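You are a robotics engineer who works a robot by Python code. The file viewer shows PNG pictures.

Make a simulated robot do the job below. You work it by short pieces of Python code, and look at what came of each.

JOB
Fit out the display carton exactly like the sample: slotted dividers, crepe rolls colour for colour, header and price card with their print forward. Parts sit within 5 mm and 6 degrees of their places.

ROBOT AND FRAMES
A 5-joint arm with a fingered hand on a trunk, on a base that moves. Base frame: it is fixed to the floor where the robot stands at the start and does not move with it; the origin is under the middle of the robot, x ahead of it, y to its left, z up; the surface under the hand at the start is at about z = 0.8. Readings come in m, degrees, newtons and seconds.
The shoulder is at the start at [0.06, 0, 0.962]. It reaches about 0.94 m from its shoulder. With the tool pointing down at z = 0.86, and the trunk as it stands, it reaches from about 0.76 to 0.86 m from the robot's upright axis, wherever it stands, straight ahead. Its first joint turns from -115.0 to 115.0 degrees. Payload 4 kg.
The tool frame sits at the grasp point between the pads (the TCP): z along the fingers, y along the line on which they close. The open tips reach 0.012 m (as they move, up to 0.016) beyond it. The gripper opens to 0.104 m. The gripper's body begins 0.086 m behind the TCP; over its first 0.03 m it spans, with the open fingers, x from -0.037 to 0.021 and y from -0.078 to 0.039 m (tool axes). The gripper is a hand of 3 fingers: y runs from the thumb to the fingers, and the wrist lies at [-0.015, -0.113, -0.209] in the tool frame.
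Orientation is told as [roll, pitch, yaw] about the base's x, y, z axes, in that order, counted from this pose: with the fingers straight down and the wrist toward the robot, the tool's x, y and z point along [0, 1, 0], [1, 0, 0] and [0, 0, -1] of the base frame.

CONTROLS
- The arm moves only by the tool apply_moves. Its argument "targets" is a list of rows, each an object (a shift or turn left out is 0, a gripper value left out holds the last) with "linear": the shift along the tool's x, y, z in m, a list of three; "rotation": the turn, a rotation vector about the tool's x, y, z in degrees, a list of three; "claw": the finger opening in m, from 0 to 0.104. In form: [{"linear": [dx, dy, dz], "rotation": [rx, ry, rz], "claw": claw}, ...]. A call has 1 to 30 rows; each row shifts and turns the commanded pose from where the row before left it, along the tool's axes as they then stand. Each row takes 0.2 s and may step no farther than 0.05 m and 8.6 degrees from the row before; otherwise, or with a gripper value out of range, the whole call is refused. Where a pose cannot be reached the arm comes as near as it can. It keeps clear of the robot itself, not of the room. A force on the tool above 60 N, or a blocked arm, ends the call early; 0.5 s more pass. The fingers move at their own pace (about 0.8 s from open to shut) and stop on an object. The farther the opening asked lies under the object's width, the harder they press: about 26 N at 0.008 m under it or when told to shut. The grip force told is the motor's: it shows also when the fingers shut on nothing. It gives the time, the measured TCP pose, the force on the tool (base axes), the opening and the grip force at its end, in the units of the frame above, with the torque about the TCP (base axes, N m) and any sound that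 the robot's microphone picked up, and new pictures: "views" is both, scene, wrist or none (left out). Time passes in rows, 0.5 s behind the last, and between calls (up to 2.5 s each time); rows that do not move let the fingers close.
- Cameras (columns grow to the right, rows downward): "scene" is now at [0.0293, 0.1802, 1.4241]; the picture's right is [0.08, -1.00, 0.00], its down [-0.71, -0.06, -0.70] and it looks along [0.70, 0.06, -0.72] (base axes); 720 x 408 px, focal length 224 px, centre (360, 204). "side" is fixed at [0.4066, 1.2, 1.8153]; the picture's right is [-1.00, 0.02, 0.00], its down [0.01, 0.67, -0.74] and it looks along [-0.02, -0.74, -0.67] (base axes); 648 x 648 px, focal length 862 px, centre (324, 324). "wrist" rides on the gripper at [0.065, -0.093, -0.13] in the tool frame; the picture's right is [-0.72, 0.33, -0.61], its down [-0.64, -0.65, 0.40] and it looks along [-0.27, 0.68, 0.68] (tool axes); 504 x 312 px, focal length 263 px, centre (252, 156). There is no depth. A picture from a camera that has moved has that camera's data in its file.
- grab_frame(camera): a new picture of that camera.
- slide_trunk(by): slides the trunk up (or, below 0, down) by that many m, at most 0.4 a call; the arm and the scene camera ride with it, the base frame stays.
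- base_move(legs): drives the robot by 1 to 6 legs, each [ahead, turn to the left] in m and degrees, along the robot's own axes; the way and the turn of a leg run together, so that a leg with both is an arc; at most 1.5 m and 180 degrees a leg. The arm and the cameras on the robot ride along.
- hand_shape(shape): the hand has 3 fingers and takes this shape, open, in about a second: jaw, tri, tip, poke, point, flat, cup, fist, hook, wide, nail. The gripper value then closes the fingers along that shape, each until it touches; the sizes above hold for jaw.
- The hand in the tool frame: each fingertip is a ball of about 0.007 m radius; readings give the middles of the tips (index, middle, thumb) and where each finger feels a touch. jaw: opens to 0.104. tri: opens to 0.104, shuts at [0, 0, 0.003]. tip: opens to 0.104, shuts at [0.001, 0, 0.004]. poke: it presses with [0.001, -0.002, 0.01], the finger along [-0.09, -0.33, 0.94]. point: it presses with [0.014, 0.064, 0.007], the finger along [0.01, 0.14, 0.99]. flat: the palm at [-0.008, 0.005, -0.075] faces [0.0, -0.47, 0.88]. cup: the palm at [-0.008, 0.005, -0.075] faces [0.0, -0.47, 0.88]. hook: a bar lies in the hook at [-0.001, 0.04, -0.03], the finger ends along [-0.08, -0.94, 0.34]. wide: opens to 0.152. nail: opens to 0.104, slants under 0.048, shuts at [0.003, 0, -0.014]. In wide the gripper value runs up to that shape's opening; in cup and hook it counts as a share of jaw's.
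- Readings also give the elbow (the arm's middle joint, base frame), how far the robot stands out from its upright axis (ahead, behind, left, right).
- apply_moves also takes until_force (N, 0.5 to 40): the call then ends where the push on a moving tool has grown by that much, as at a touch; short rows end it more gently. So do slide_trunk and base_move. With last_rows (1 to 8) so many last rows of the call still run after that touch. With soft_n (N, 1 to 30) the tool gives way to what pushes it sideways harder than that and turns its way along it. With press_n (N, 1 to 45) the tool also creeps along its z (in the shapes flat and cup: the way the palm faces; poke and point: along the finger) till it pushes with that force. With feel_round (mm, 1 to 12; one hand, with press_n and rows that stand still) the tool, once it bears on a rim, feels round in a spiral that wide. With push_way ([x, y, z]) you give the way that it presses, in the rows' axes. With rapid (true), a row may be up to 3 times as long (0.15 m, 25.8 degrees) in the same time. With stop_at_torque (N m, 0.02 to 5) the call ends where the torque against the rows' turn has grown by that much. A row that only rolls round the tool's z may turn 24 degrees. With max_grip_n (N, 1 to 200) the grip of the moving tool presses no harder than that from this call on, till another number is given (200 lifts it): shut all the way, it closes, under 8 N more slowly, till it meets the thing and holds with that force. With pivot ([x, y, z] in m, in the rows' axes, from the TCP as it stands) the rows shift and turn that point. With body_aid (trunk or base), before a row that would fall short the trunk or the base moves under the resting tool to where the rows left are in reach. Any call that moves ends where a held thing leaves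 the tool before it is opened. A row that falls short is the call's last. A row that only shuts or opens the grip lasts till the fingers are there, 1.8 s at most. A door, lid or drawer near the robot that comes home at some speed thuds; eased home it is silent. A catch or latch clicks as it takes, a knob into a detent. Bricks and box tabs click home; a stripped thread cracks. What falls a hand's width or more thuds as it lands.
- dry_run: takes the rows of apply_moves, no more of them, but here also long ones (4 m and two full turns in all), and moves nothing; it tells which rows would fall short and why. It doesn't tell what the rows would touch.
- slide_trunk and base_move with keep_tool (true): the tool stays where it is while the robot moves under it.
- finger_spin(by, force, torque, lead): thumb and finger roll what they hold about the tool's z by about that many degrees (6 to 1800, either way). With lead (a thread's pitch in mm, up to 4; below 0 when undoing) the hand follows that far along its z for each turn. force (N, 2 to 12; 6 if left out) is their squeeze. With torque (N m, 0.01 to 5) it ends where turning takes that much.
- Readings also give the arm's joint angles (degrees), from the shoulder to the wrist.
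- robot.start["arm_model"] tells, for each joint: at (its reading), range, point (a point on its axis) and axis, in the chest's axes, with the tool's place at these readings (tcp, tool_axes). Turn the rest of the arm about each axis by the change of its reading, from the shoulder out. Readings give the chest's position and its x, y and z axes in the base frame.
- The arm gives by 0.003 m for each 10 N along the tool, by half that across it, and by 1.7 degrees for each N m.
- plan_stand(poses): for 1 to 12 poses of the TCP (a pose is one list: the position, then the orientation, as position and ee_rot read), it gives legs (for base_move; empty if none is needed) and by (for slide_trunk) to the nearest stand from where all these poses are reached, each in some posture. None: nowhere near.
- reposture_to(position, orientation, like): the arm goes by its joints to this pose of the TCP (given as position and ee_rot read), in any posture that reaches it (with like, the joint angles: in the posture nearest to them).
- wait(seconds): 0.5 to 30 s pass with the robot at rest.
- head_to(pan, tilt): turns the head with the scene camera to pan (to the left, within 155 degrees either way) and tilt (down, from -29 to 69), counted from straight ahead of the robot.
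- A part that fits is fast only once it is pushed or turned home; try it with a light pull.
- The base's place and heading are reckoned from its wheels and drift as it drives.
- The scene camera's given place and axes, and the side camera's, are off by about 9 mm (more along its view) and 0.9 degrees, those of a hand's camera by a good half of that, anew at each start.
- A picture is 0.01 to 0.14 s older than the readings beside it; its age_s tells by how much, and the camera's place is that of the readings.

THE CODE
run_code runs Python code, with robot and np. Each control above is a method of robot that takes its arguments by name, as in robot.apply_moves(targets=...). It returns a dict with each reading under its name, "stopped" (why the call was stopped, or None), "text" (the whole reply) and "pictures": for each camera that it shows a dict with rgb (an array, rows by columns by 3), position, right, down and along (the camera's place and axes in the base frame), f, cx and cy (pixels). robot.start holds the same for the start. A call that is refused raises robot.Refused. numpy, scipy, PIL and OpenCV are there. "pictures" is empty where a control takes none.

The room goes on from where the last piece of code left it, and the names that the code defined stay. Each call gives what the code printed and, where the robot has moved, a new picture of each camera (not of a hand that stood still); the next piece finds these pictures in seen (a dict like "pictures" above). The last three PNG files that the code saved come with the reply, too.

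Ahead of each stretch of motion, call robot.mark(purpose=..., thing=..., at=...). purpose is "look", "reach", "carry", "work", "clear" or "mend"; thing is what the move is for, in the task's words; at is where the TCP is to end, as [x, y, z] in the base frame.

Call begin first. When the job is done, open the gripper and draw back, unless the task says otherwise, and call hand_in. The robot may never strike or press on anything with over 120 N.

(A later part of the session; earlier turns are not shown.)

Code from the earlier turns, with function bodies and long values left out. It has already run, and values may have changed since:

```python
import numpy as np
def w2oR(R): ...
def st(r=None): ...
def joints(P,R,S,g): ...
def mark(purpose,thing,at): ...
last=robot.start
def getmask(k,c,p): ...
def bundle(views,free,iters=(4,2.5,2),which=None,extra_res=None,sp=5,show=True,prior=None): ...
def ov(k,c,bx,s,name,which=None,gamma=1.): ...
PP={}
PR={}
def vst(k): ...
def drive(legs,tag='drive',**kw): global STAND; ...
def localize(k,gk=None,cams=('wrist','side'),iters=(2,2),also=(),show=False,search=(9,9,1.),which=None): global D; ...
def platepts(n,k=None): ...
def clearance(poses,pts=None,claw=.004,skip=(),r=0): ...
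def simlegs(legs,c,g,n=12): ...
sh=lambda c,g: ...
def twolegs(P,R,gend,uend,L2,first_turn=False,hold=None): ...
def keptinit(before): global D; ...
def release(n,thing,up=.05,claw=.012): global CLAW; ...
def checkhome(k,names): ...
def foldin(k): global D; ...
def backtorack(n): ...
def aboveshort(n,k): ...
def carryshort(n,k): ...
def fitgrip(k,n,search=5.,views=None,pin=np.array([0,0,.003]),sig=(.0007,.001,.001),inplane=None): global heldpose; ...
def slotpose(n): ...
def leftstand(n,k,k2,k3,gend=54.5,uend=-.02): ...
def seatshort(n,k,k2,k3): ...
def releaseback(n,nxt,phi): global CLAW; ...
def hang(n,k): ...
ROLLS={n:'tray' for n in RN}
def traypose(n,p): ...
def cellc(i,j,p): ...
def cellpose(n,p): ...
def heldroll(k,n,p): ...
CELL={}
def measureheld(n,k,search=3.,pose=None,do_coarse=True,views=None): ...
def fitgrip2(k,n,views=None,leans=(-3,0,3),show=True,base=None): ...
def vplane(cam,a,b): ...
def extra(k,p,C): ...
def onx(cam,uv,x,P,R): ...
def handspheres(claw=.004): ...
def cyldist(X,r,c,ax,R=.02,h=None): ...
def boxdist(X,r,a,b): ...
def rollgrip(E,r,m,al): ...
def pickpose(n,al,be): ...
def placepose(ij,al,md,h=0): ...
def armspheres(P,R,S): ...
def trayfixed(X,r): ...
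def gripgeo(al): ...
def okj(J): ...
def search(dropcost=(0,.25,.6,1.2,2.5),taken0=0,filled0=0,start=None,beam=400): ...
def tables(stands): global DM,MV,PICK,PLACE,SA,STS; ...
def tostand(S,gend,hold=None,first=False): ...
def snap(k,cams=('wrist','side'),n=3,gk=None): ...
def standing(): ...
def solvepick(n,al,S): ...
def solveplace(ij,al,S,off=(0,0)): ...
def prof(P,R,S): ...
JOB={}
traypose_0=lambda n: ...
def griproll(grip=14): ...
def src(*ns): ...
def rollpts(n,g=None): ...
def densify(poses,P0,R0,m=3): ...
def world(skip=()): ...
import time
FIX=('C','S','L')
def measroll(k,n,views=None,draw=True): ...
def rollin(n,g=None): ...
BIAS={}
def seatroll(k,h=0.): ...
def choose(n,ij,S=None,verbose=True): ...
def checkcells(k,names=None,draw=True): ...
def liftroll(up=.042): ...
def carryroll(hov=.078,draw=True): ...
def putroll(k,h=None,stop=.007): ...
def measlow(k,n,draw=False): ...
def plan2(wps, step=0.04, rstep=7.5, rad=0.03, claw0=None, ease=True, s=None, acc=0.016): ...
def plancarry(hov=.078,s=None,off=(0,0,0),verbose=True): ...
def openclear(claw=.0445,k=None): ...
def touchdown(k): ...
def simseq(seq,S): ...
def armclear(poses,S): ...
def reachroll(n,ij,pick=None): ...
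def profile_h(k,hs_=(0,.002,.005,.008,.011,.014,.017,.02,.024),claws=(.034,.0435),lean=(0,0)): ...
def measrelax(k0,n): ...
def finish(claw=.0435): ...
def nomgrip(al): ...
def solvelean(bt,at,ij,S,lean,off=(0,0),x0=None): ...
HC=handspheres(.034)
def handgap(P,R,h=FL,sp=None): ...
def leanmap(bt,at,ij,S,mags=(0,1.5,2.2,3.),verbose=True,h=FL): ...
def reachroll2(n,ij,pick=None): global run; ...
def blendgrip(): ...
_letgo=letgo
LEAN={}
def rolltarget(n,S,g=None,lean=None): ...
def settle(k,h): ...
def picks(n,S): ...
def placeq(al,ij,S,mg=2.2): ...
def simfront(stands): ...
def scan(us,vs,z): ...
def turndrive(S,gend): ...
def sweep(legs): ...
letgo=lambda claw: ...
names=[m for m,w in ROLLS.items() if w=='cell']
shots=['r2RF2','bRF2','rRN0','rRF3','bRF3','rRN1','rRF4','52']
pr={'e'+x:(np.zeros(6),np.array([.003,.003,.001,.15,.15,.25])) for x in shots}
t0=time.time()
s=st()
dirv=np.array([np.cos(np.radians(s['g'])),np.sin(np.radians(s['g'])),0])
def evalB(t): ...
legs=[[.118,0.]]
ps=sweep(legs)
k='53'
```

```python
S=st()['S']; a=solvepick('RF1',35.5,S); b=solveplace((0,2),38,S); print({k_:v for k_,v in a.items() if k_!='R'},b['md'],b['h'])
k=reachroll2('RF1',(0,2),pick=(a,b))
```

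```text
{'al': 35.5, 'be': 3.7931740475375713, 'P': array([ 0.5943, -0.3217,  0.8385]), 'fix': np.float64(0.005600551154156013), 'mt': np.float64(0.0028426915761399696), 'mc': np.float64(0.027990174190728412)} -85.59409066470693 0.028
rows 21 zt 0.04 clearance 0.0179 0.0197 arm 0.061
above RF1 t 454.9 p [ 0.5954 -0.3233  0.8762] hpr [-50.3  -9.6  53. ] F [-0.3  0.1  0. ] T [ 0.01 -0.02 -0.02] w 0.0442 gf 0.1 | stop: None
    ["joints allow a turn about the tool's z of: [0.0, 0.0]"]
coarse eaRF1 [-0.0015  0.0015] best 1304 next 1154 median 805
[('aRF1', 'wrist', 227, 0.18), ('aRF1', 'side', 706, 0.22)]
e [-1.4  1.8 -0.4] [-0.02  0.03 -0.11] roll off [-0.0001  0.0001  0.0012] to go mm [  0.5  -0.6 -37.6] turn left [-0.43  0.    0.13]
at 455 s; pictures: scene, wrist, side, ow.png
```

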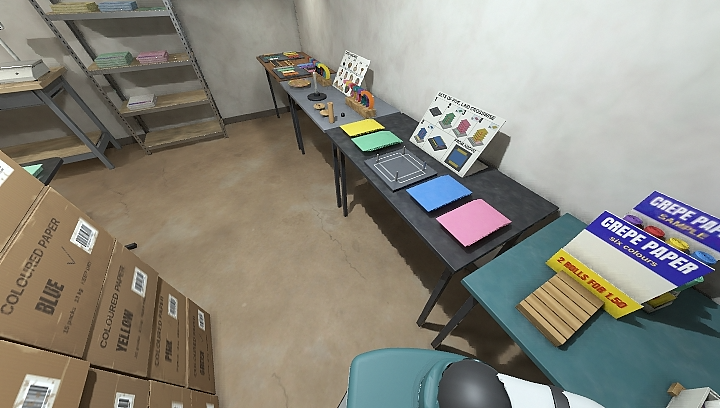

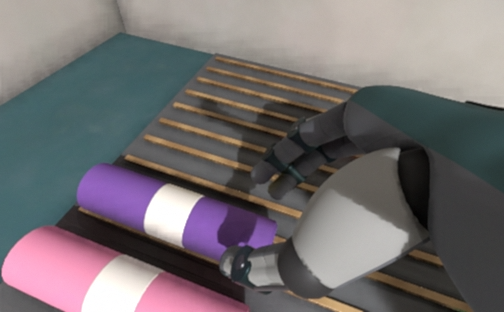

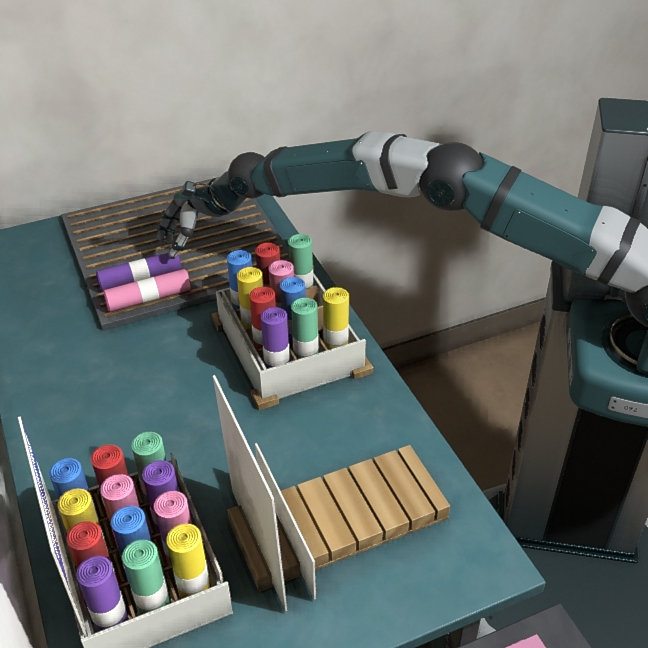

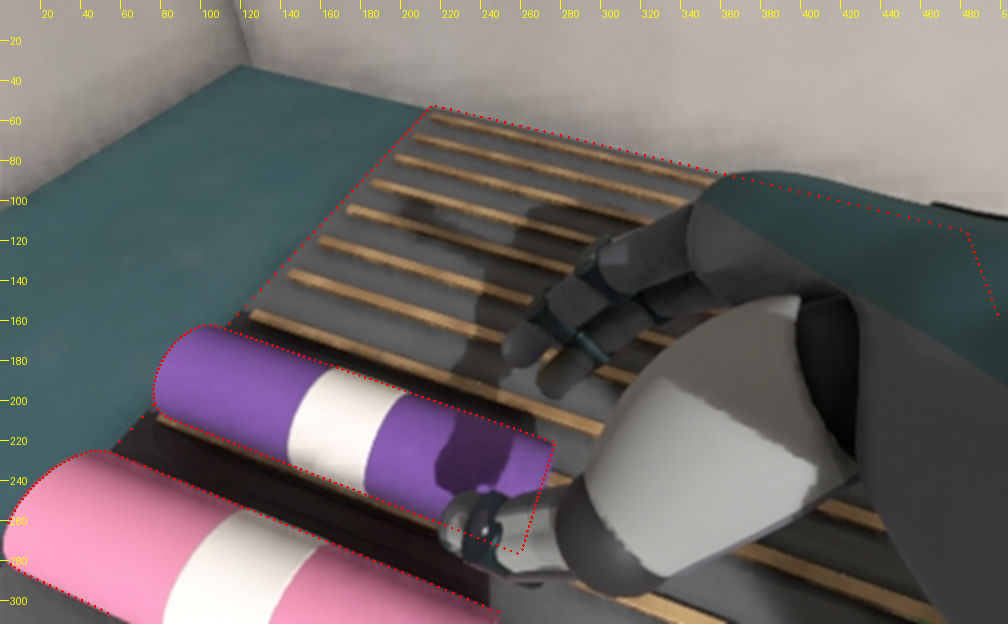

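```python
griproll(); liftroll()
assert last['grip_width']>.03
blendgrip(); LEAN[0,2]=(-2.2,0); EC=np.array([0,0,0])
s=st(); P,R,pr=rolltarget('RF1',s['S']); JOB['b'].update(P=P,R=R); rows,m,P1=plancarry(); print('arm',armclear(plancarry.poses,s['S']))
assert armclear(plancarry.poses,s['S'])>.02
k=carryroll(); profile_h(k,lean=LEAN[0,2]); leanmap(*rollin('RF1'),(0,2),vst(k)['S']);
```

```text
down t 456.7 p [ 0.5965 -0.3241  0.839 ] hpr [-50.3  -9.6  53. ] F [-0.3  0.2  0.1] T [-0.03 -0.02 -0.01] w 0.0442 gf 0.0 | stop: None
    ["joints allow a turn about the tool's z of: [0.0, 0.0]"]
shut t 458.0 p [ 0.5964 -0.324   0.8393] hpr [-50.3  -9.6  53. ] F [ 0.1 -0.  -0.1] T [-0.03 -0.02  0.01] w 0.033 gf 13.8 | stop: None
    ['mean force: [0.0, 0.18, -0.02]', 'touch: [[0.0054, 0.0179, 0.0051], [-0.0114, 0.0191, 0.0028], [-0.0011, -0.0202, 0.0044]]', "joints allow a turn about the tool's z of: [0.0, 0.0]"]
[[0.0066, 0.0228, 0.0039], [-0.0118, 0.0229, 0.0041], [0.0002, -0.0248, 0.0027]]
lift RF1 t 459.3 p [ 0.5954 -0.3249  0.8815] hpr [-50.3  -9.5  53. ] F [-0.5 -0.1  0. ] T [ 0.01  0.05 -0.02] w 0.0323 gf 14.3 | stop: None
    ['touch: [[0.0047, 0.0181, 0.0053], [-0.0102, 0.0185, 0.0026], [-0.0008, -0.0201, 0.0037]]', "joints allow a turn about the tool's z of: [0.0, 0.0]"]
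coarse gRF1 [-0.001  0.001  1.    -1.   ] best 765 next 740 median 556
[('lRF1', 'wrist', 244, 0.17), ('lRF1', 'side', 536, 0.21)]
g [-0.7  0.3  3.9] [-2.82 -0.16]
blend [-0.0007 -0.0002  0.0034 -2.2993 -0.6341]
carry rows 24 zc 0.105 f1 0 clear far 23.7 all: roll 11.6 hand 38.5 J [ 98.4  -4.7  33.5 -18.2 -62.9   0.4] [106.7  66.5 131.7  38.9  52.2   0.7]
arm 0.07717062235069418
carry rows 22 zc 0.105 f1 0.3 clear far 15.3 all: roll 11.6 hand 34.9 J [ 98.4  -4.8  45.5 -18.  -62.9   0.4] [106.6  65.  131.6  22.8  51.1   0.7]
hover RF1 t 464.1 p [ 0.41   -0.0749  1.0159] hpr [-41.8 -25.8 -62.6] F [ 0.  -0.7 -1.2] T [-0.   -0.01  0.03] w 0.0324 gf 13.5 | stop: None
    ['touch: [[0.0052, 0.018, 0.0048], [-0.0103, 0.0188, 0.0036], [-0.001, -0.0203, 0.0037]]', "joints allow a turn about the tool's z of: [0.0, 0.0]"]
coarse ebRF1 [-0.0015  0.      0.    ] best 2824 next 2317 median 1730
coarse gRF1 [-0.5  0.5] best 725 next 687 median 623
[('bRF1', 'wrist', 578, 0.23), ('bRF1', 'side', 670, 0.21)]
e [-0.7 -0.2 -0.3] [-0.15  0.15 -0.1 ] g [-1.4 -0.2  3.2] [-2.39 -0.71]
bottom off mm [ 1.   1.2 78. ] top off [-4.5  1.7] tilt 2.1
0.034 0:-5.3(12,s13) 2:-4.4(12,s13) 5:-3.1(11,s6) 8:-1.3(11,s6) 11:1.1(11,s6) 14:3.8(11,s6) 17:4.6(12,s1) 20:4.7(12,s1) 24:5.9(12,s0)
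0.0435 0:-7.1(12,s13) 2:-5.1(11,s6) 5:-4.4(11,s6) 8:-2.2(11,s6) 11:0.5(11,s6) 14:0.8(12,s1) 17:0.8(12,s1) 20:1.0(12,s0) 24:1.4(12,s0)
   lean 0.0 dir 0 gap -9.0 drop needed 27;   lean 1.5 dir 220 gap -5.6 drop needed 25;   lean 2.2 dir 180 gap -4.9 drop needed 10;   lean 3.0 dir 180 gap -4.2 drop needed 8;
at 464 s; pictures: scene, wrist, side, ow.png, os.png
```

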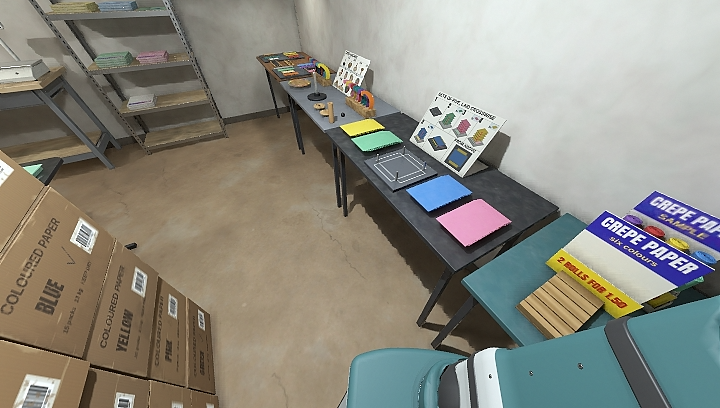

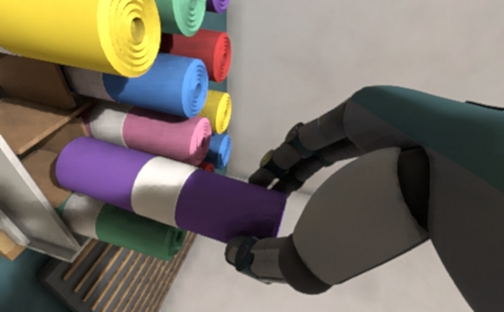

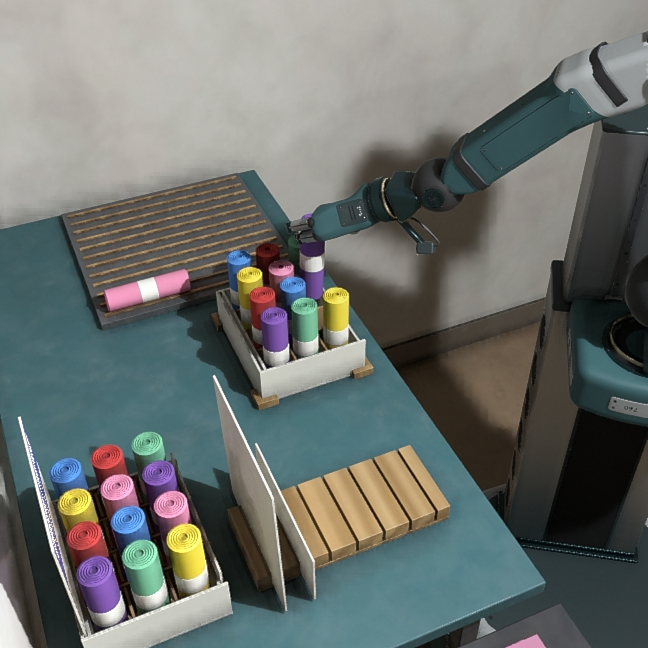

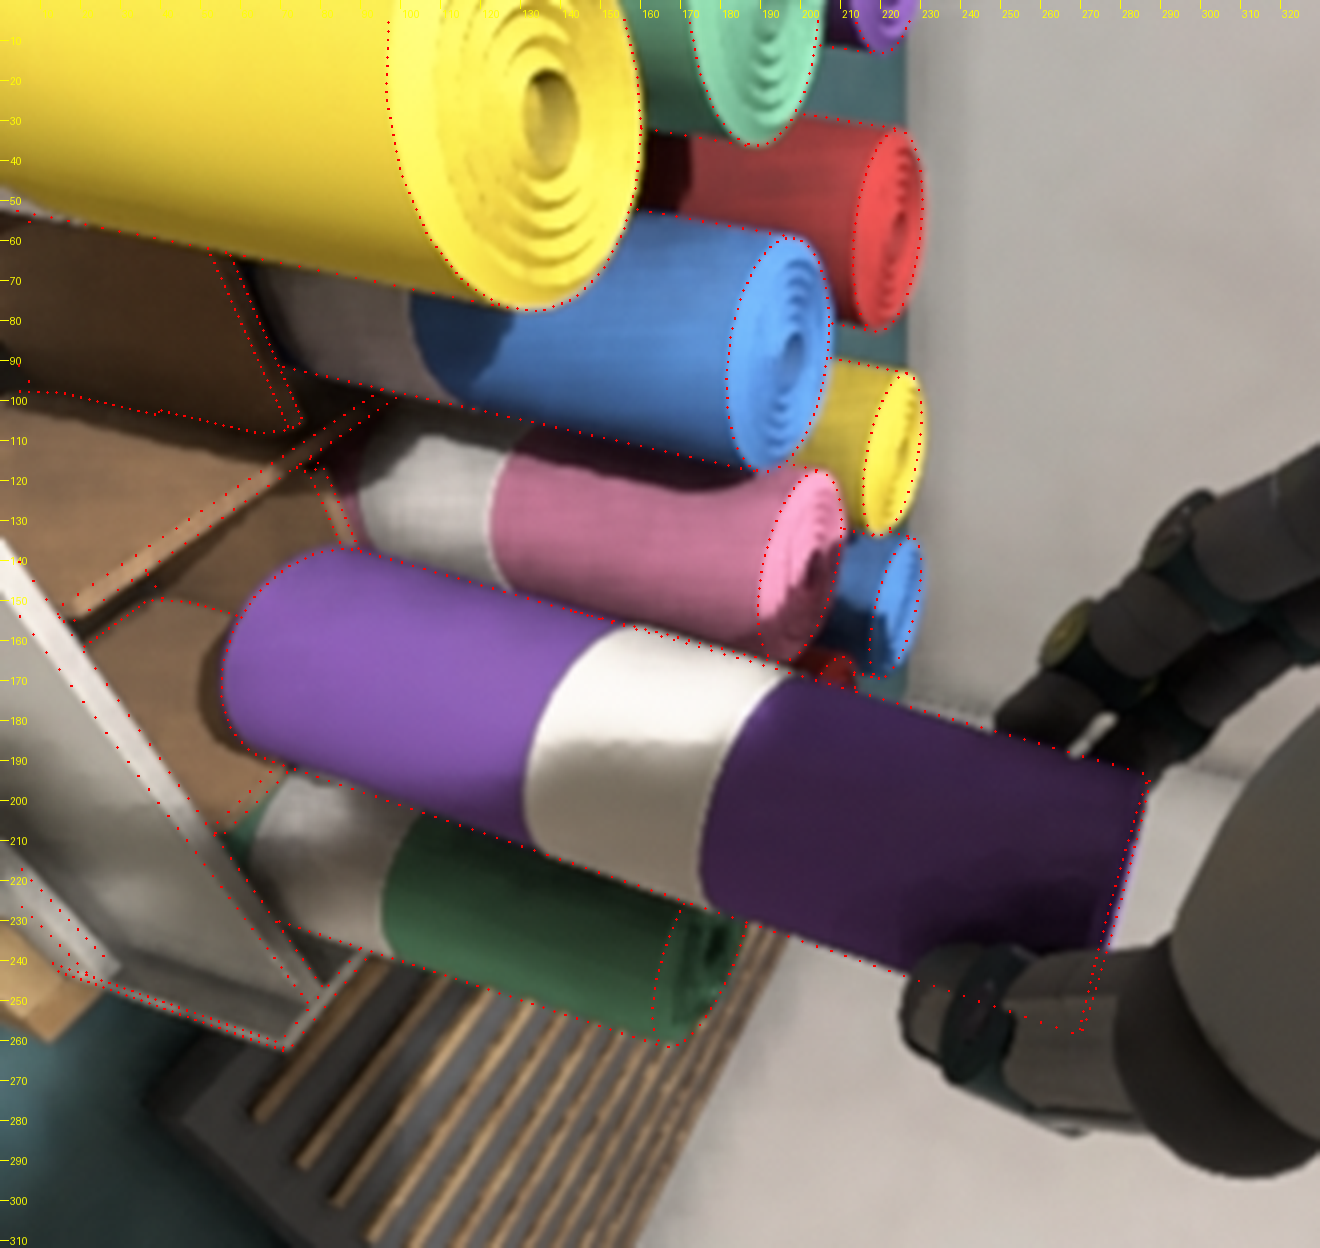

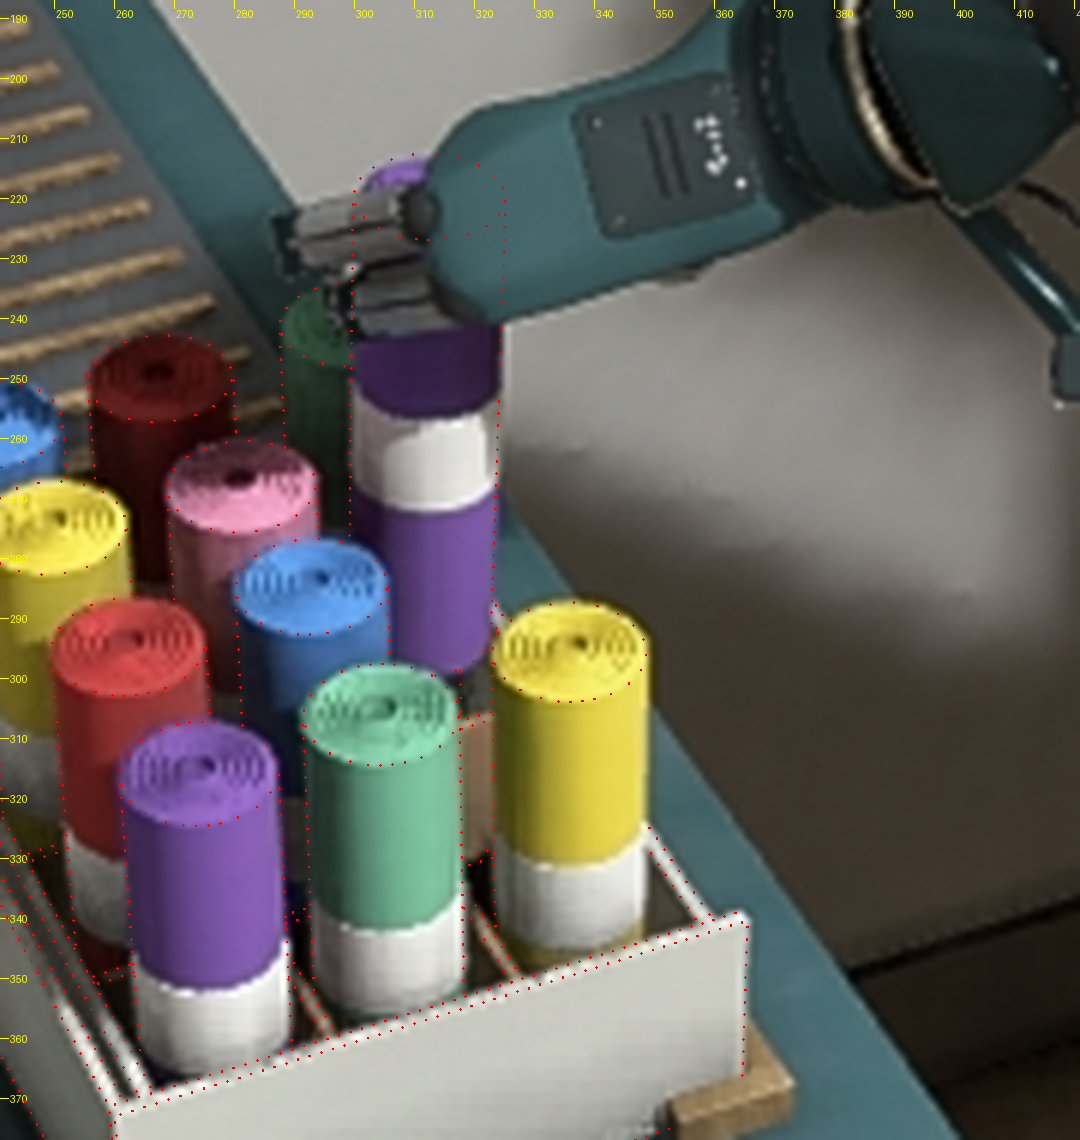

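```python
LEAN[0,2]=(-2.5,0); profile_h(k,lean=LEAN[0,2])
P,R,pr=rolltarget('RF1',vst(k)['S']); print('camera gap',handgap(P,R,.012,HC[-4:]),'body',handgap(P,R,.012,HC[-12:-4]),'mcp',handgap(P,R,.012,HC[[9,10,20,21]]))
assert handgap(P,R,.012,HC[-12:])>.012
k2=putroll(k,stop=.021)
assert np.linalg.norm(JOB['bot'][:2]-BIAS[0,2])<.004
k3=settle(k2,.0125)
```

```text
0.034 0:-4.6(12,s13) 2:-3.7(12,s13) 5:-2.5(11,s6) 8:-0.8(11,s6) 11:1.6(11,s6) 14:4.2(11,s6) 17:5.2(12,s1) 20:5.3(12,s1) 24:6.5(12,s0)
0.0435 0:-6.9(12,s13) 2:-4.9(12,s13) 5:-3.8(11,s6) 8:-1.7(11,s6) 11:0.9(11,s6) 14:1.3(12,s1) 17:1.3(12,s1) 20:1.6(12,s1) 24:2.1(12,s0)
camera gap 0.07827732049164712 body 0.02673009588959369 mcp 0.02018456648220824
rows 6 roll clear 0.004 hand 0.0046
lower t 466.8 p [ 0.4059 -0.0781  0.9581] hpr [-42.4 -25.7 -62.2] F [-0.2 -0.  -0.7] T [-0.   -0.01 -0.01] w 0.0324 gf 14.0 | stop: None
    ['touch: [[0.0043, 0.0181, 0.0046], [-0.0116, 0.0192, 0.0035], [-0.0005, -0.0198, 0.0042]]', "joints allow a turn about the tool's z of: [0.0, 0.0]"]
coarse esRF1 [0.0008 0.0015 0.0008] best 2703 next 2335 median 1972
[('sRF1', 'wrist', 404, 0.25), ('sRF1', 'side', 661, 0.21)]
e [ 0.8  0.6 -0. ] [ 0.01  0.28 -0.07] bottom off mm [-0.7 -0.4 21.2] top off [-6.6 -1. ]
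last bit t 467.9 p [ 0.4083 -0.0788  0.9507] hpr [-42.4 -25.6 -62.3] F [ 0.6 -0.4 -1.1] T [0.03 0.01 0.02] w 0.0345 gf 2.9 | stop: None
    ['touch: [[0.006, 0.0177, 0.0049], [-0.0108, 0.0188, 0.0027], [0.0002, -0.0199, 0.0043]]', "joints allow a turn about the tool's z of: [0.0, 0.0]"]
coarse etRF1_ [-0.0008 -0.0008  0.    ] best 2743 next 2330 median 1915
[('tRF1_', 'wrist', 392, 0.25), ('tRF1_', 'side', 658, 0.21)]
e [ 0.5 -0.6 -0.3] [-0.    0.4  -0.08] bottom off mm [ 1.4 -0.2 12.8] top off [-4.1 -1.3]
gap closed 3.1 open 1.1
at 468 s; pictures: scene, wrist, side
```

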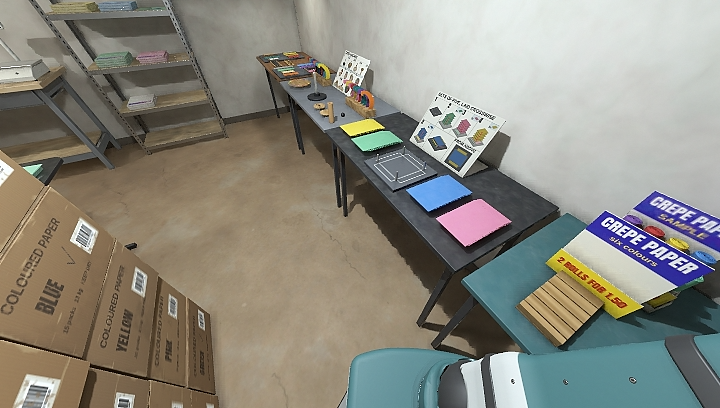

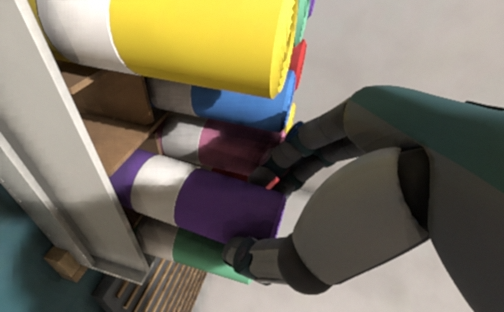

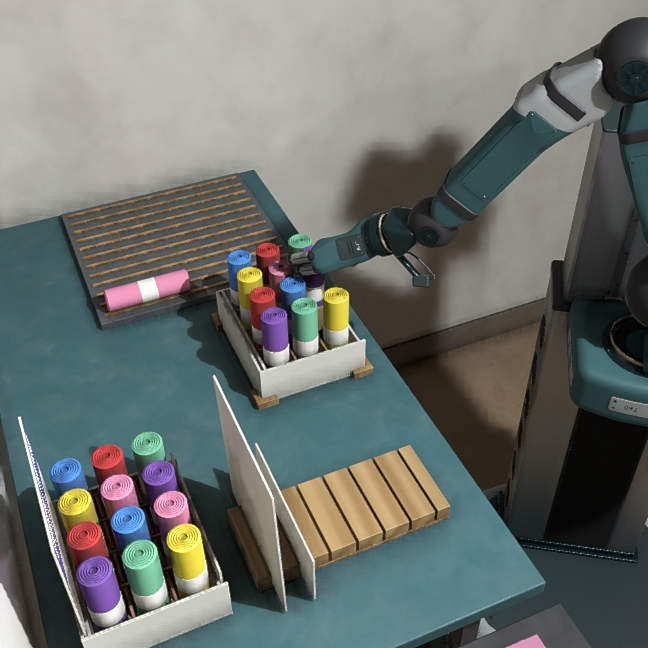

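```python
letgo=lambda claw:_letgo(claw,up=.036)
finish()
ov('rRF1','wrist',(0,0,330,312),4,'ow.png',which=FIX+('R',))
```

```text
let go t 469.8 p [ 0.4082 -0.0783  0.9877] hpr [-42.4 -25.6 -62.2] F [-0.7 -0.   0.3] T [-0.03  0.   -0.02] w 0.0436 gf 0.1 | stop: None
    ["joints allow a turn about the tool's z of: [0.0, 0.0]"]
coarse erRF1 [-0.0008  0.     -0.0008] best 3292 next 2584 median 2194
coarse cRF1 [ 0.003  -0.0037] best 486 next 468 median 276
[('rRF1', 'wrist', 595, 0.22), ('rRF1', 'side', 664, 0.21)]
RF1 (0, 2) off mm [ 2.9 -3.2  0.5] tilt [0. 0.] | others {'RF2': [0.3, -3.6], 'RF3': [-0.2, 2.3], 'RF4': [-1.8, -2.9], 'RF5': [2.8, 2.3], 'RN0': [-0.6, 1.8], 'RN1': [1.6, -0.8], 'RN2': [-0.8, 1.1], 'RN3': [-2.0, -0.1], 'RN4': [-2.5, 0.6], 'RN5': [-0.8, -1.7]}
at 470 s; pictures: scene, wrist, side, ow.png
```

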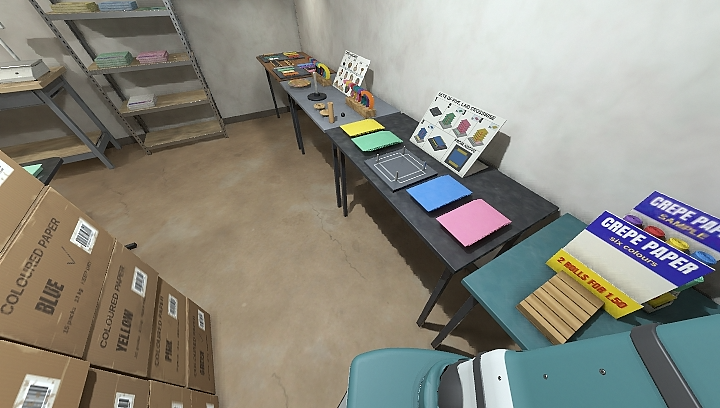

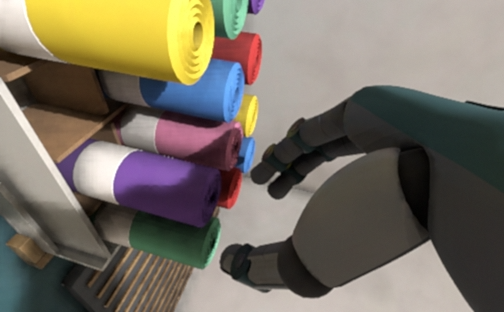

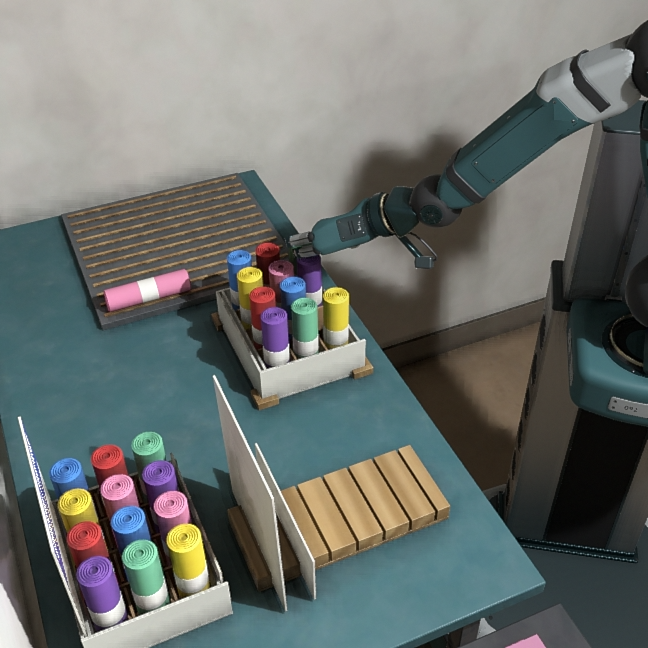

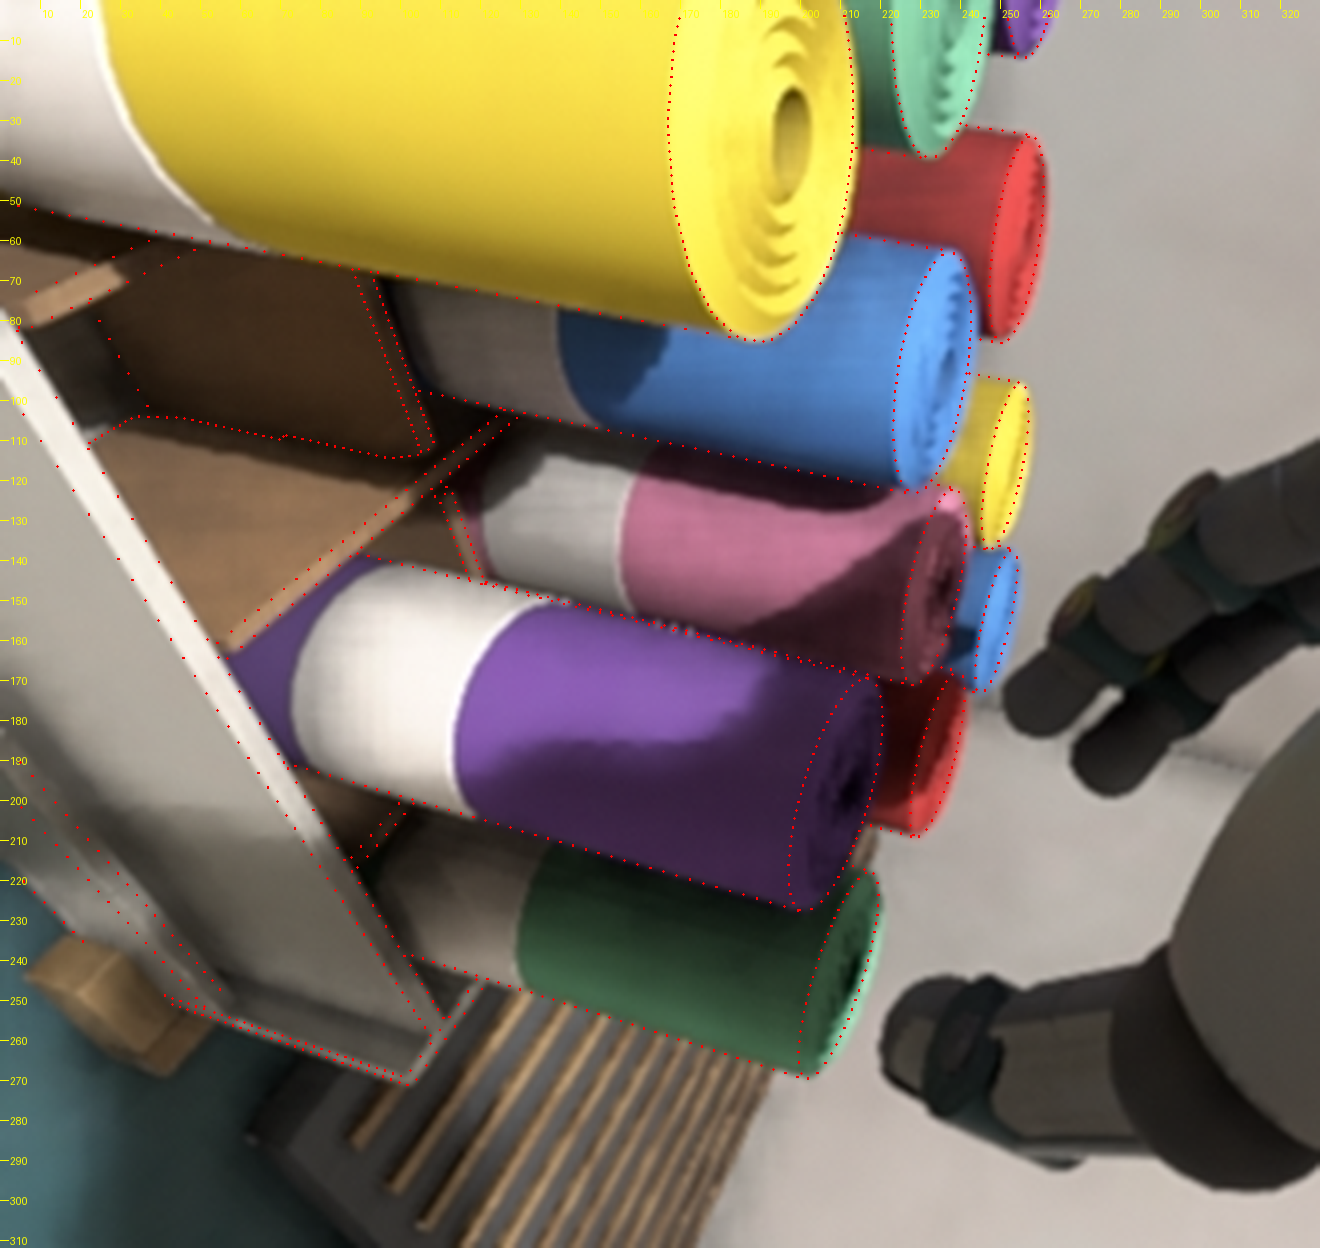

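```python
k='r2RF1'; snap(k,cams=('wrist','side','scene'),n=8); PP['e'+k]=PP['erRF1'].copy()
BEST={'RF2': [1.0, -3.6], 'RF3': [-0.4, 2.8], 'RF4': [-1.7, -2.9], 'RF5': [2.6, 1.6], 'RN0': [-0.8, 1.6], 'RN1': [1.5, -0.8], 'RN2': [-0.6, 1.2], 'RN3': [-2.1, 0.3], 'RN4': [-3.4, 1.0], 'RN5': [-0.9, -1.6]}
for m,x in BEST.items(): PP['c'+m]=np.r_[np.array(x)/1e3,0,0,.0005]
pr={'e'+k:(np.zeros(6),np.array([.003,.003,.001,.15,.15,.25])),'cRF1':(np.array([0,0,0,0,.0005]),np.array([.01,.01,.05,.05,.0002]))}
for views in ([(k,'wrist'),(k,'side')],[(k,'side')],[(k,'wrist')]):
    PP['cRF1']=np.array([.002,-.002,0,0,.0005]); bundle(views,['cRF1']+(['e'+k] if (k,'wrist') in views else []),iters=(2.5,2,1.5),which=FIX+('R',),sp=2,show=True,prior=pr)
ov(k,'side',(270,230,350,320),12,'os.png',which=FIX+('R',),gamma=.6)
```

```text
cRF1 [ 0.0029 -0.0032  0.0022 -0.0004  0.0006] +- [0.0003 0.0004 0.0496 0.0493 0.0002]
er2RF1 [-0.0001  0.0012 -0.0003 -0.1418  0.0506 -0.1746] +- [0.0001 0.0001 0.0001 0.0382 0.0432 0.0413]
[('r2RF1', 'wrist', 727, 0.26), ('r2RF1', 'side', 922, 0.22)]
cRF1 [ 0.0032 -0.0014  0.0004  0.001   0.0005] +- [0.004  0.0092 0.05   0.05   0.0002]
[('r2RF1', 'side', 922, 0.22)]
cRF1 [ 0.0034 -0.0038  0.0042 -0.0044  0.0006] +- [0.0005 0.0007 0.0496 0.0493 0.0002]
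er2RF1 [-0.0002  0.0013 -0.0003 -0.1351  0.0573 -0.1721] +- [0.0001 0.0001 0.0001 0.0386 0.0438 0.0417]
[('r2RF1', 'wrist', 722, 0.26)]
at 470 s; pictures: os.png
```

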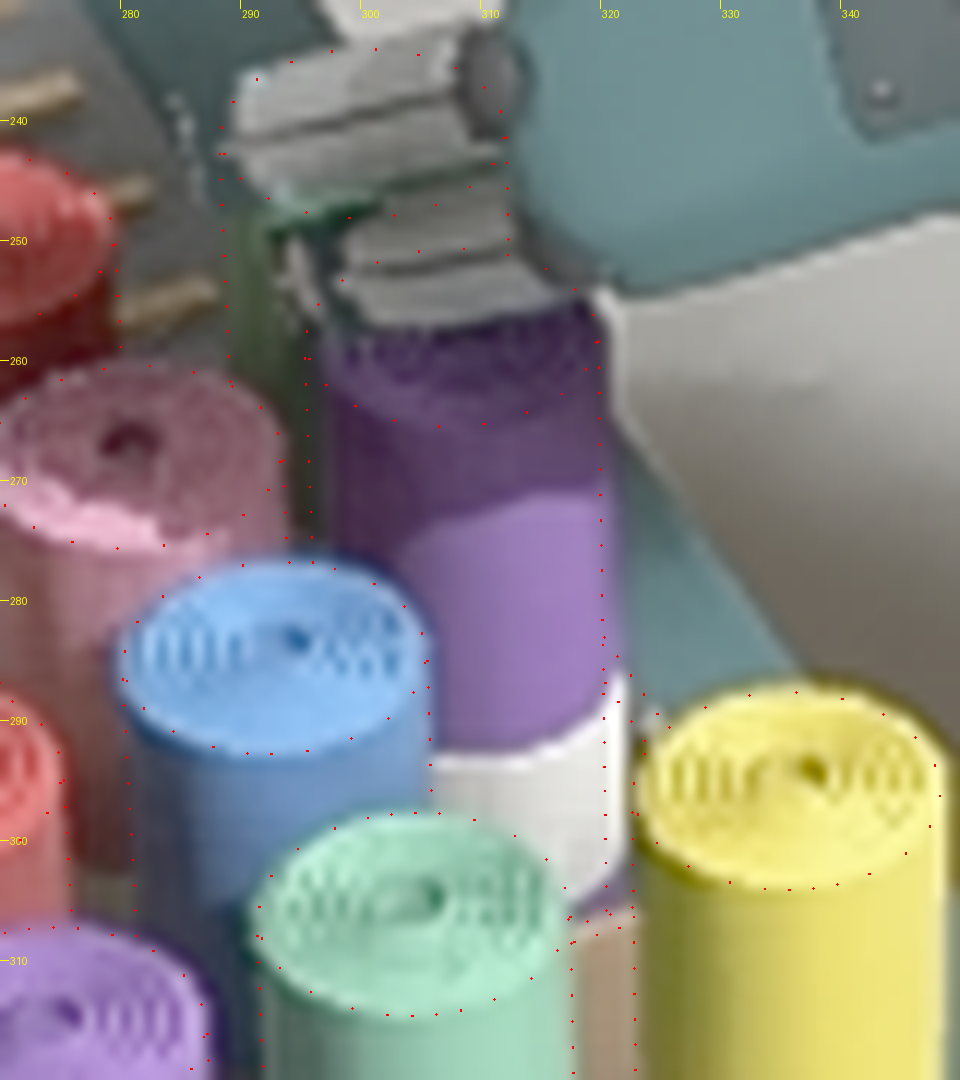

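```python
PP['cRF1']=np.array([.0018,-.0012,0,0,.0005])
S=st()['S']; a=solvepick('RF0',33,S); b=solveplace((0,1),35.5,S); print({k_:v for k_,v in a.items() if k_!='R'},b['md'],b['h'])
k=reachroll2('RF0',(0,1),pick=(a,b))
k5='54'; snap(k5,cams=('side','wrist'),n=8); PP['e'+k5]=PP['e'+k].copy()
names=[m for m,w in ROLLS.items() if w=='cell']; pr={'c'+m:(np.array([0,0,0,0,.0005]),np.array([.01,.01,.05,.05,.0002])) for m in names}; old={m:PP['c'+m].copy() for m in names}
_gm=getmask; getmask=lambda k_,c,p:(np.zeros((648,648),bool) if c=='side' else _gm(k_,c,p))
try:
    bundle([(k5,'side')],['c'+m for m in names],iters=(2,1.5),which=('R',),sp=1.5,show=False,prior=pr); print({m:(PP['c'+m][:2]*1e3).round(1).tolist() for m in names})
    ov(k5,'side',(215,220,370,380),7,'os.png',which=FIX+('R',),gamma=.7)
finally: getmask=_gm
SIDE={m:PP['c'+m].copy() for m in names}
for m in names:
    if m!='RF1': PP['c'+m]=old[m]
```

```text
{'al': 33, 'be': 10.355689684253997, 'P': array([ 0.595 , -0.2622,  0.8384]), 'fix': np.float64(0.001881410378695953), 'mt': 0.05, 'mc': np.float64(0.020371402419296816)} -79.95726902970604 0.026000000000000002
rows 19 zt 0.04 clearance 0.0151 0.0249 arm 0.063
above RF0 t 474.1 p [ 0.5981 -0.266   0.8767] hpr [-47.5  -3.2  56.5] F [-0.3  0.1  0.2] T [ 0.02 -0.04 -0.02] w 0.0448 gf 0.2 | stop: None
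    ["joints allow a turn about the tool's z of: [0.0, 0.0]"]
coarse eaRF0 [-0.0023  0.003 ] best 1427 next 1287 median 892
[('aRF0', 'wrist', 248, 0.23), ('aRF0', 'side', 672, 0.22)]
e [-1.3  2.5 -0.1] [ 0.1   0.04 -0.02] roll off [-0.      0.0003  0.0772] to go mm [ -0.9   1.  -37.4] turn left [-0.2  -0.05  0.06]
[('54', 'side', 719, 0.17)]
{'RF1': [1.5, -1.3], 'RF2': [0.2, -3.8], 'RF3': [-0.9, 2.8], 'RF4': [-1.9, -2.7], 'RF5': [2.6, 2.0], 'RN0': [-0.7, 1.6], 'RN1': [1.4, -0.5], 'RN2': [-0.7, 1.4], 'RN3': [-2.1, 0.3], 'RN4': [-3.3, 1.3], 'RN5': [-0.7, -1.6]}
at 474 s; pictures: scene, wrist, side, ow.png, os.png
```

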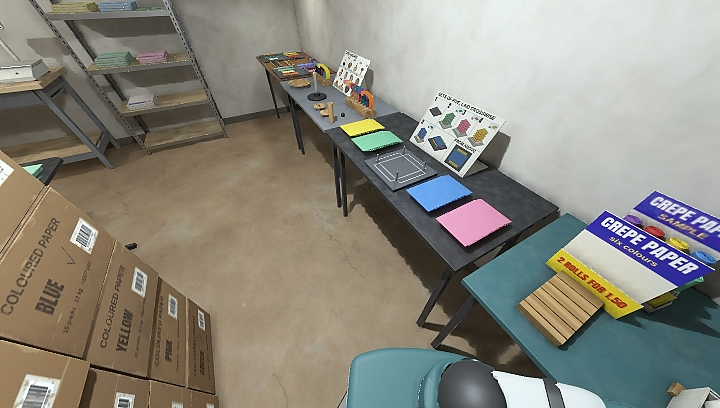

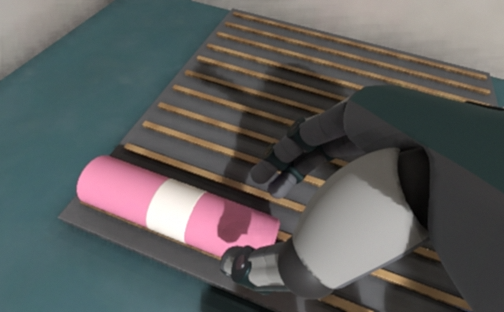

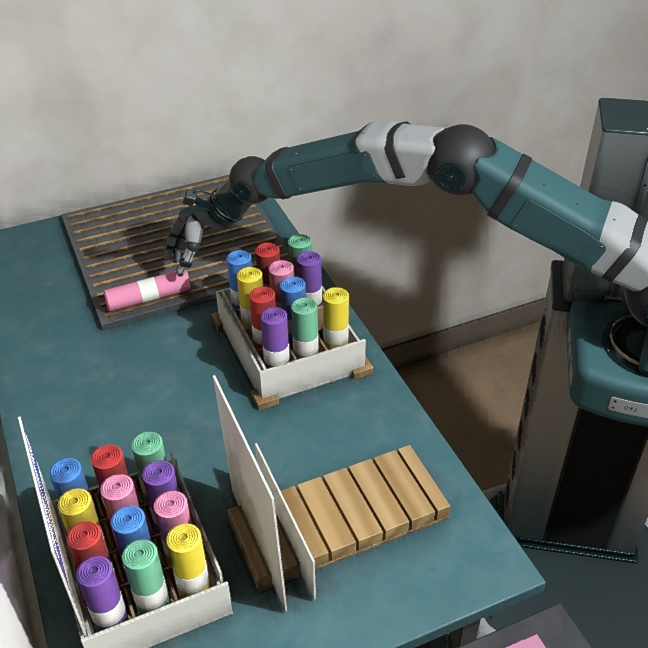

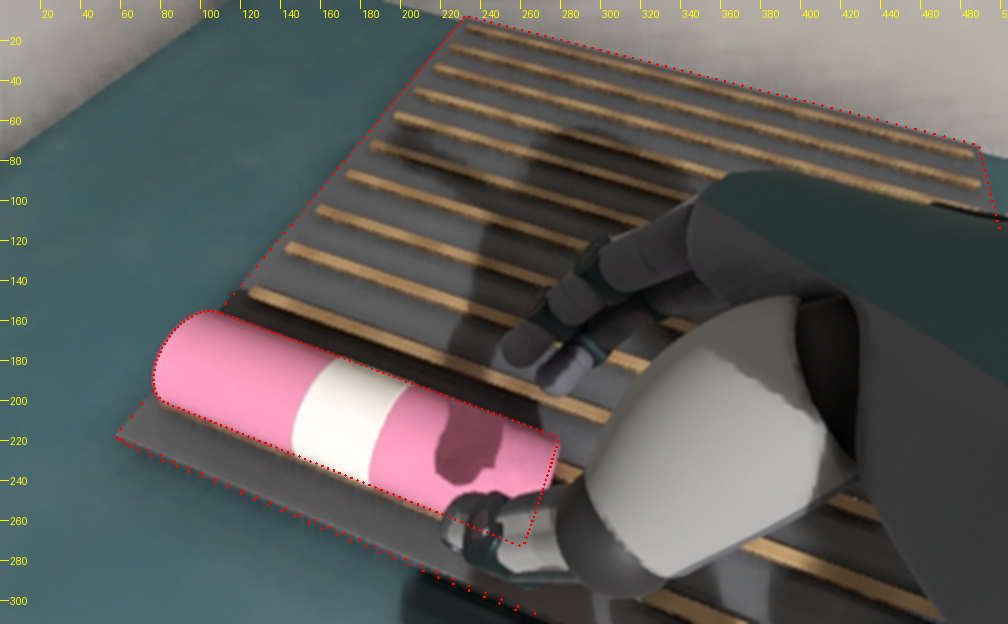

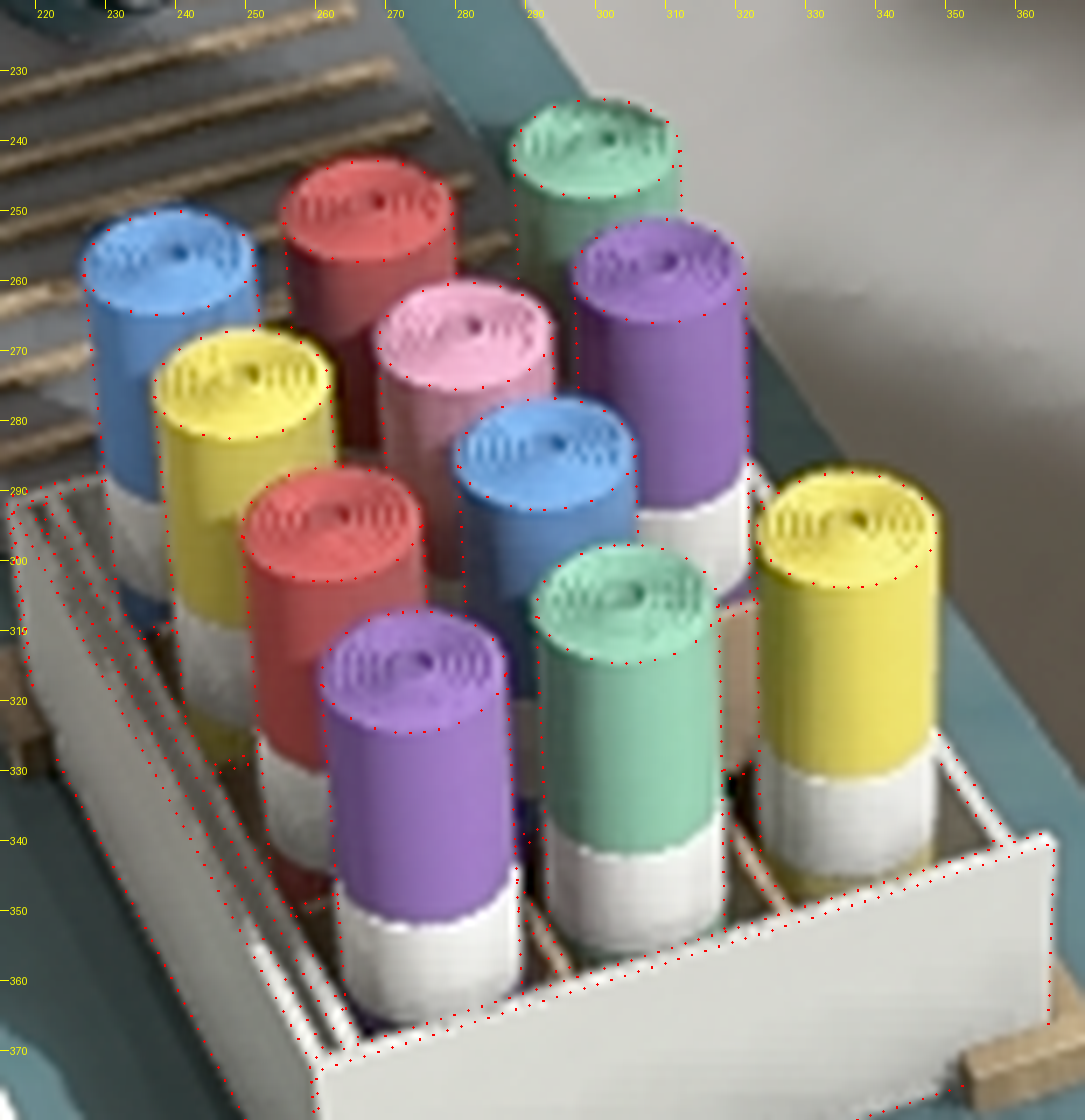

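```python
griproll(); liftroll()
assert last['grip_width']>.03
blendgrip(); LEAN[0,1]=(-2.0,-1.0); EC=np.array([.001,.0015,0])
s=st(); P,R,pr=rolltarget('RF0',s['S']); JOB['b'].update(P=P,R=R); rows,m,P1=plancarry(off=-EC+[0,0,.001]); print('arm',armclear(plancarry.poses,s['S']))
assert armclear(plancarry.poses,s['S'])>.02
k=carryroll(); profile_h(k,lean=LEAN[0,1]); leanmap(*rollin('RF0'),(0,1),vst(k)['S']);
```

```text
down t 476.0 p [ 0.5946 -0.2639  0.8382] hpr [-47.7  -3.2  56.3] F [-0.3 -0.1  0.1] T [ 0.02 -0.02  0.  ] w 0.0448 gf 0.0 | stop: None
    ["joints allow a turn about the tool's z of: [0.0, 0.0]"]
shut t 477.1 p [ 0.5948 -0.264   0.8378] hpr [-47.7  -3.2  56.3] F [ 0.2 -0.2  0.1] T [ 0.03 -0.    0.04] w 0.0353 gf 13.5 | stop: None
    ['mean force: [-0.16, 0.31, 0.16]', 'touch: [[0.0057, 0.0199, 0.0036], [-0.0098, 0.02, 0.003], [0.0002, -0.0186, 0.0025]]', "joints allow a turn about the tool's z of: [0.0, 0.0]"]
[[0.0058, 0.0249, 0.0039], [-0.011, 0.0254, 0.0036], [0.0, -0.0239, 0.0024]]
lift RF0 t 478.3 p [ 0.5952 -0.2642  0.8797] hpr [-47.7  -3.2  56.3] F [-1.5 -0.3  0.2] T [0.02 0.05 0.01] w 0.0352 gf 14.2 | stop: None
    ['touch: [[0.005, 0.0206, 0.0036], [-0.0116, 0.0202, 0.0031], [-0.0004, -0.0193, 0.0029]]', "joints allow a turn about the tool's z of: [0.0, 0.0]"]
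coarse gRF0 [ 0.    -0.003  1.75   0.   ] best 1008 next 935 median 623
[('lRF0', 'wrist', 262, 0.17), ('lRF0', 'side', 533, 0.19)]
g [1.6 1.3 0.1] [-3.39  0.91]
blend [ 0.0016  0.0004 -0.0007 -2.6414  0.0068]
carry rows 23 zc 0.105 f1 0.3 clear far 23.7 all: roll 10.8 hand 18.7 J [ 94.5 -10.3  57.7 -19.4 -64.4   0.3] [103.9  57.4 137.5  24.3  54.4   0.6]
arm 0.07471120022344396
carry rows 23 zc 0.105 f1 0.3 clear far 23.7 all: roll 10.8 hand 18.7 J [ 94.5 -10.3  57.7 -19.4 -64.4   0.3] [103.9  57.4 137.5  24.3  54.4   0.6]
hover RF0 t 483.9 p [ 0.4118 -0.0309  1.0187] hpr [-37.9 -26.  -64. ] F [-0.3  0.6 -0.2] T [-0.01  0.03  0.  ] w 0.0338 gf 14.1 | stop: None
    ['touch: [[0.0041, 0.0192, 0.0042], [-0.0111, 0.0191, 0.003], [-0.0006, -0.0186, 0.0029]]', "joints allow a turn about the tool's z of: [0.0, 0.0]"]
coarse ebRF0 [-0.0008  0.      0.    ] best 3823 next 3143 median 2388
coarse gRF0 [ 0.5 -0.5] best 589 next 567 median 496
[('bRF0', 'wrist', 752, 0.28), ('bRF0', 'side', 631, 0.2)]
e [-1.  -0.2 -0.1] [-0.06 -0.04  0.07] g [-0.  -0.  -0.3] [-1.27 -0.61]
bottom off mm [ 1.1  1.1 81.7] top off [-2.3 -5.3] tilt 2.8
0.034 0:-5.3(11,s13) 2:-3.8(11,s13) 5:-1.0(11,s13) 8:0.2(00,s6) 11:2.1(00,s6) 14:3.9(00,s5) 17:5.6(11,s0) 20:5.6(11,s0) 24:6.0(11,s0)
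0.0435 0:-6.1(11,s13) 2:-5.6(11,s12) 5:-4.3(11,s12) 8:-1.5(11,s12) 11:0.5(11,s11) 14:1.3(11,s0) 17:1.3(11,s0) 20:1.3(11,s0) 24:2.0(11,s0)
   lean 0.0 dir 0 gap -8.6 drop needed 25;   lean 1.5 dir 160 gap -5.1 drop needed 12;   lean 2.2 dir 180 gap -3.8 drop needed 12;   lean 3.0 dir 200 gap -3.4 drop needed 9;
at 484 s; pictures: scene, wrist, side, ow.png, os.png
```

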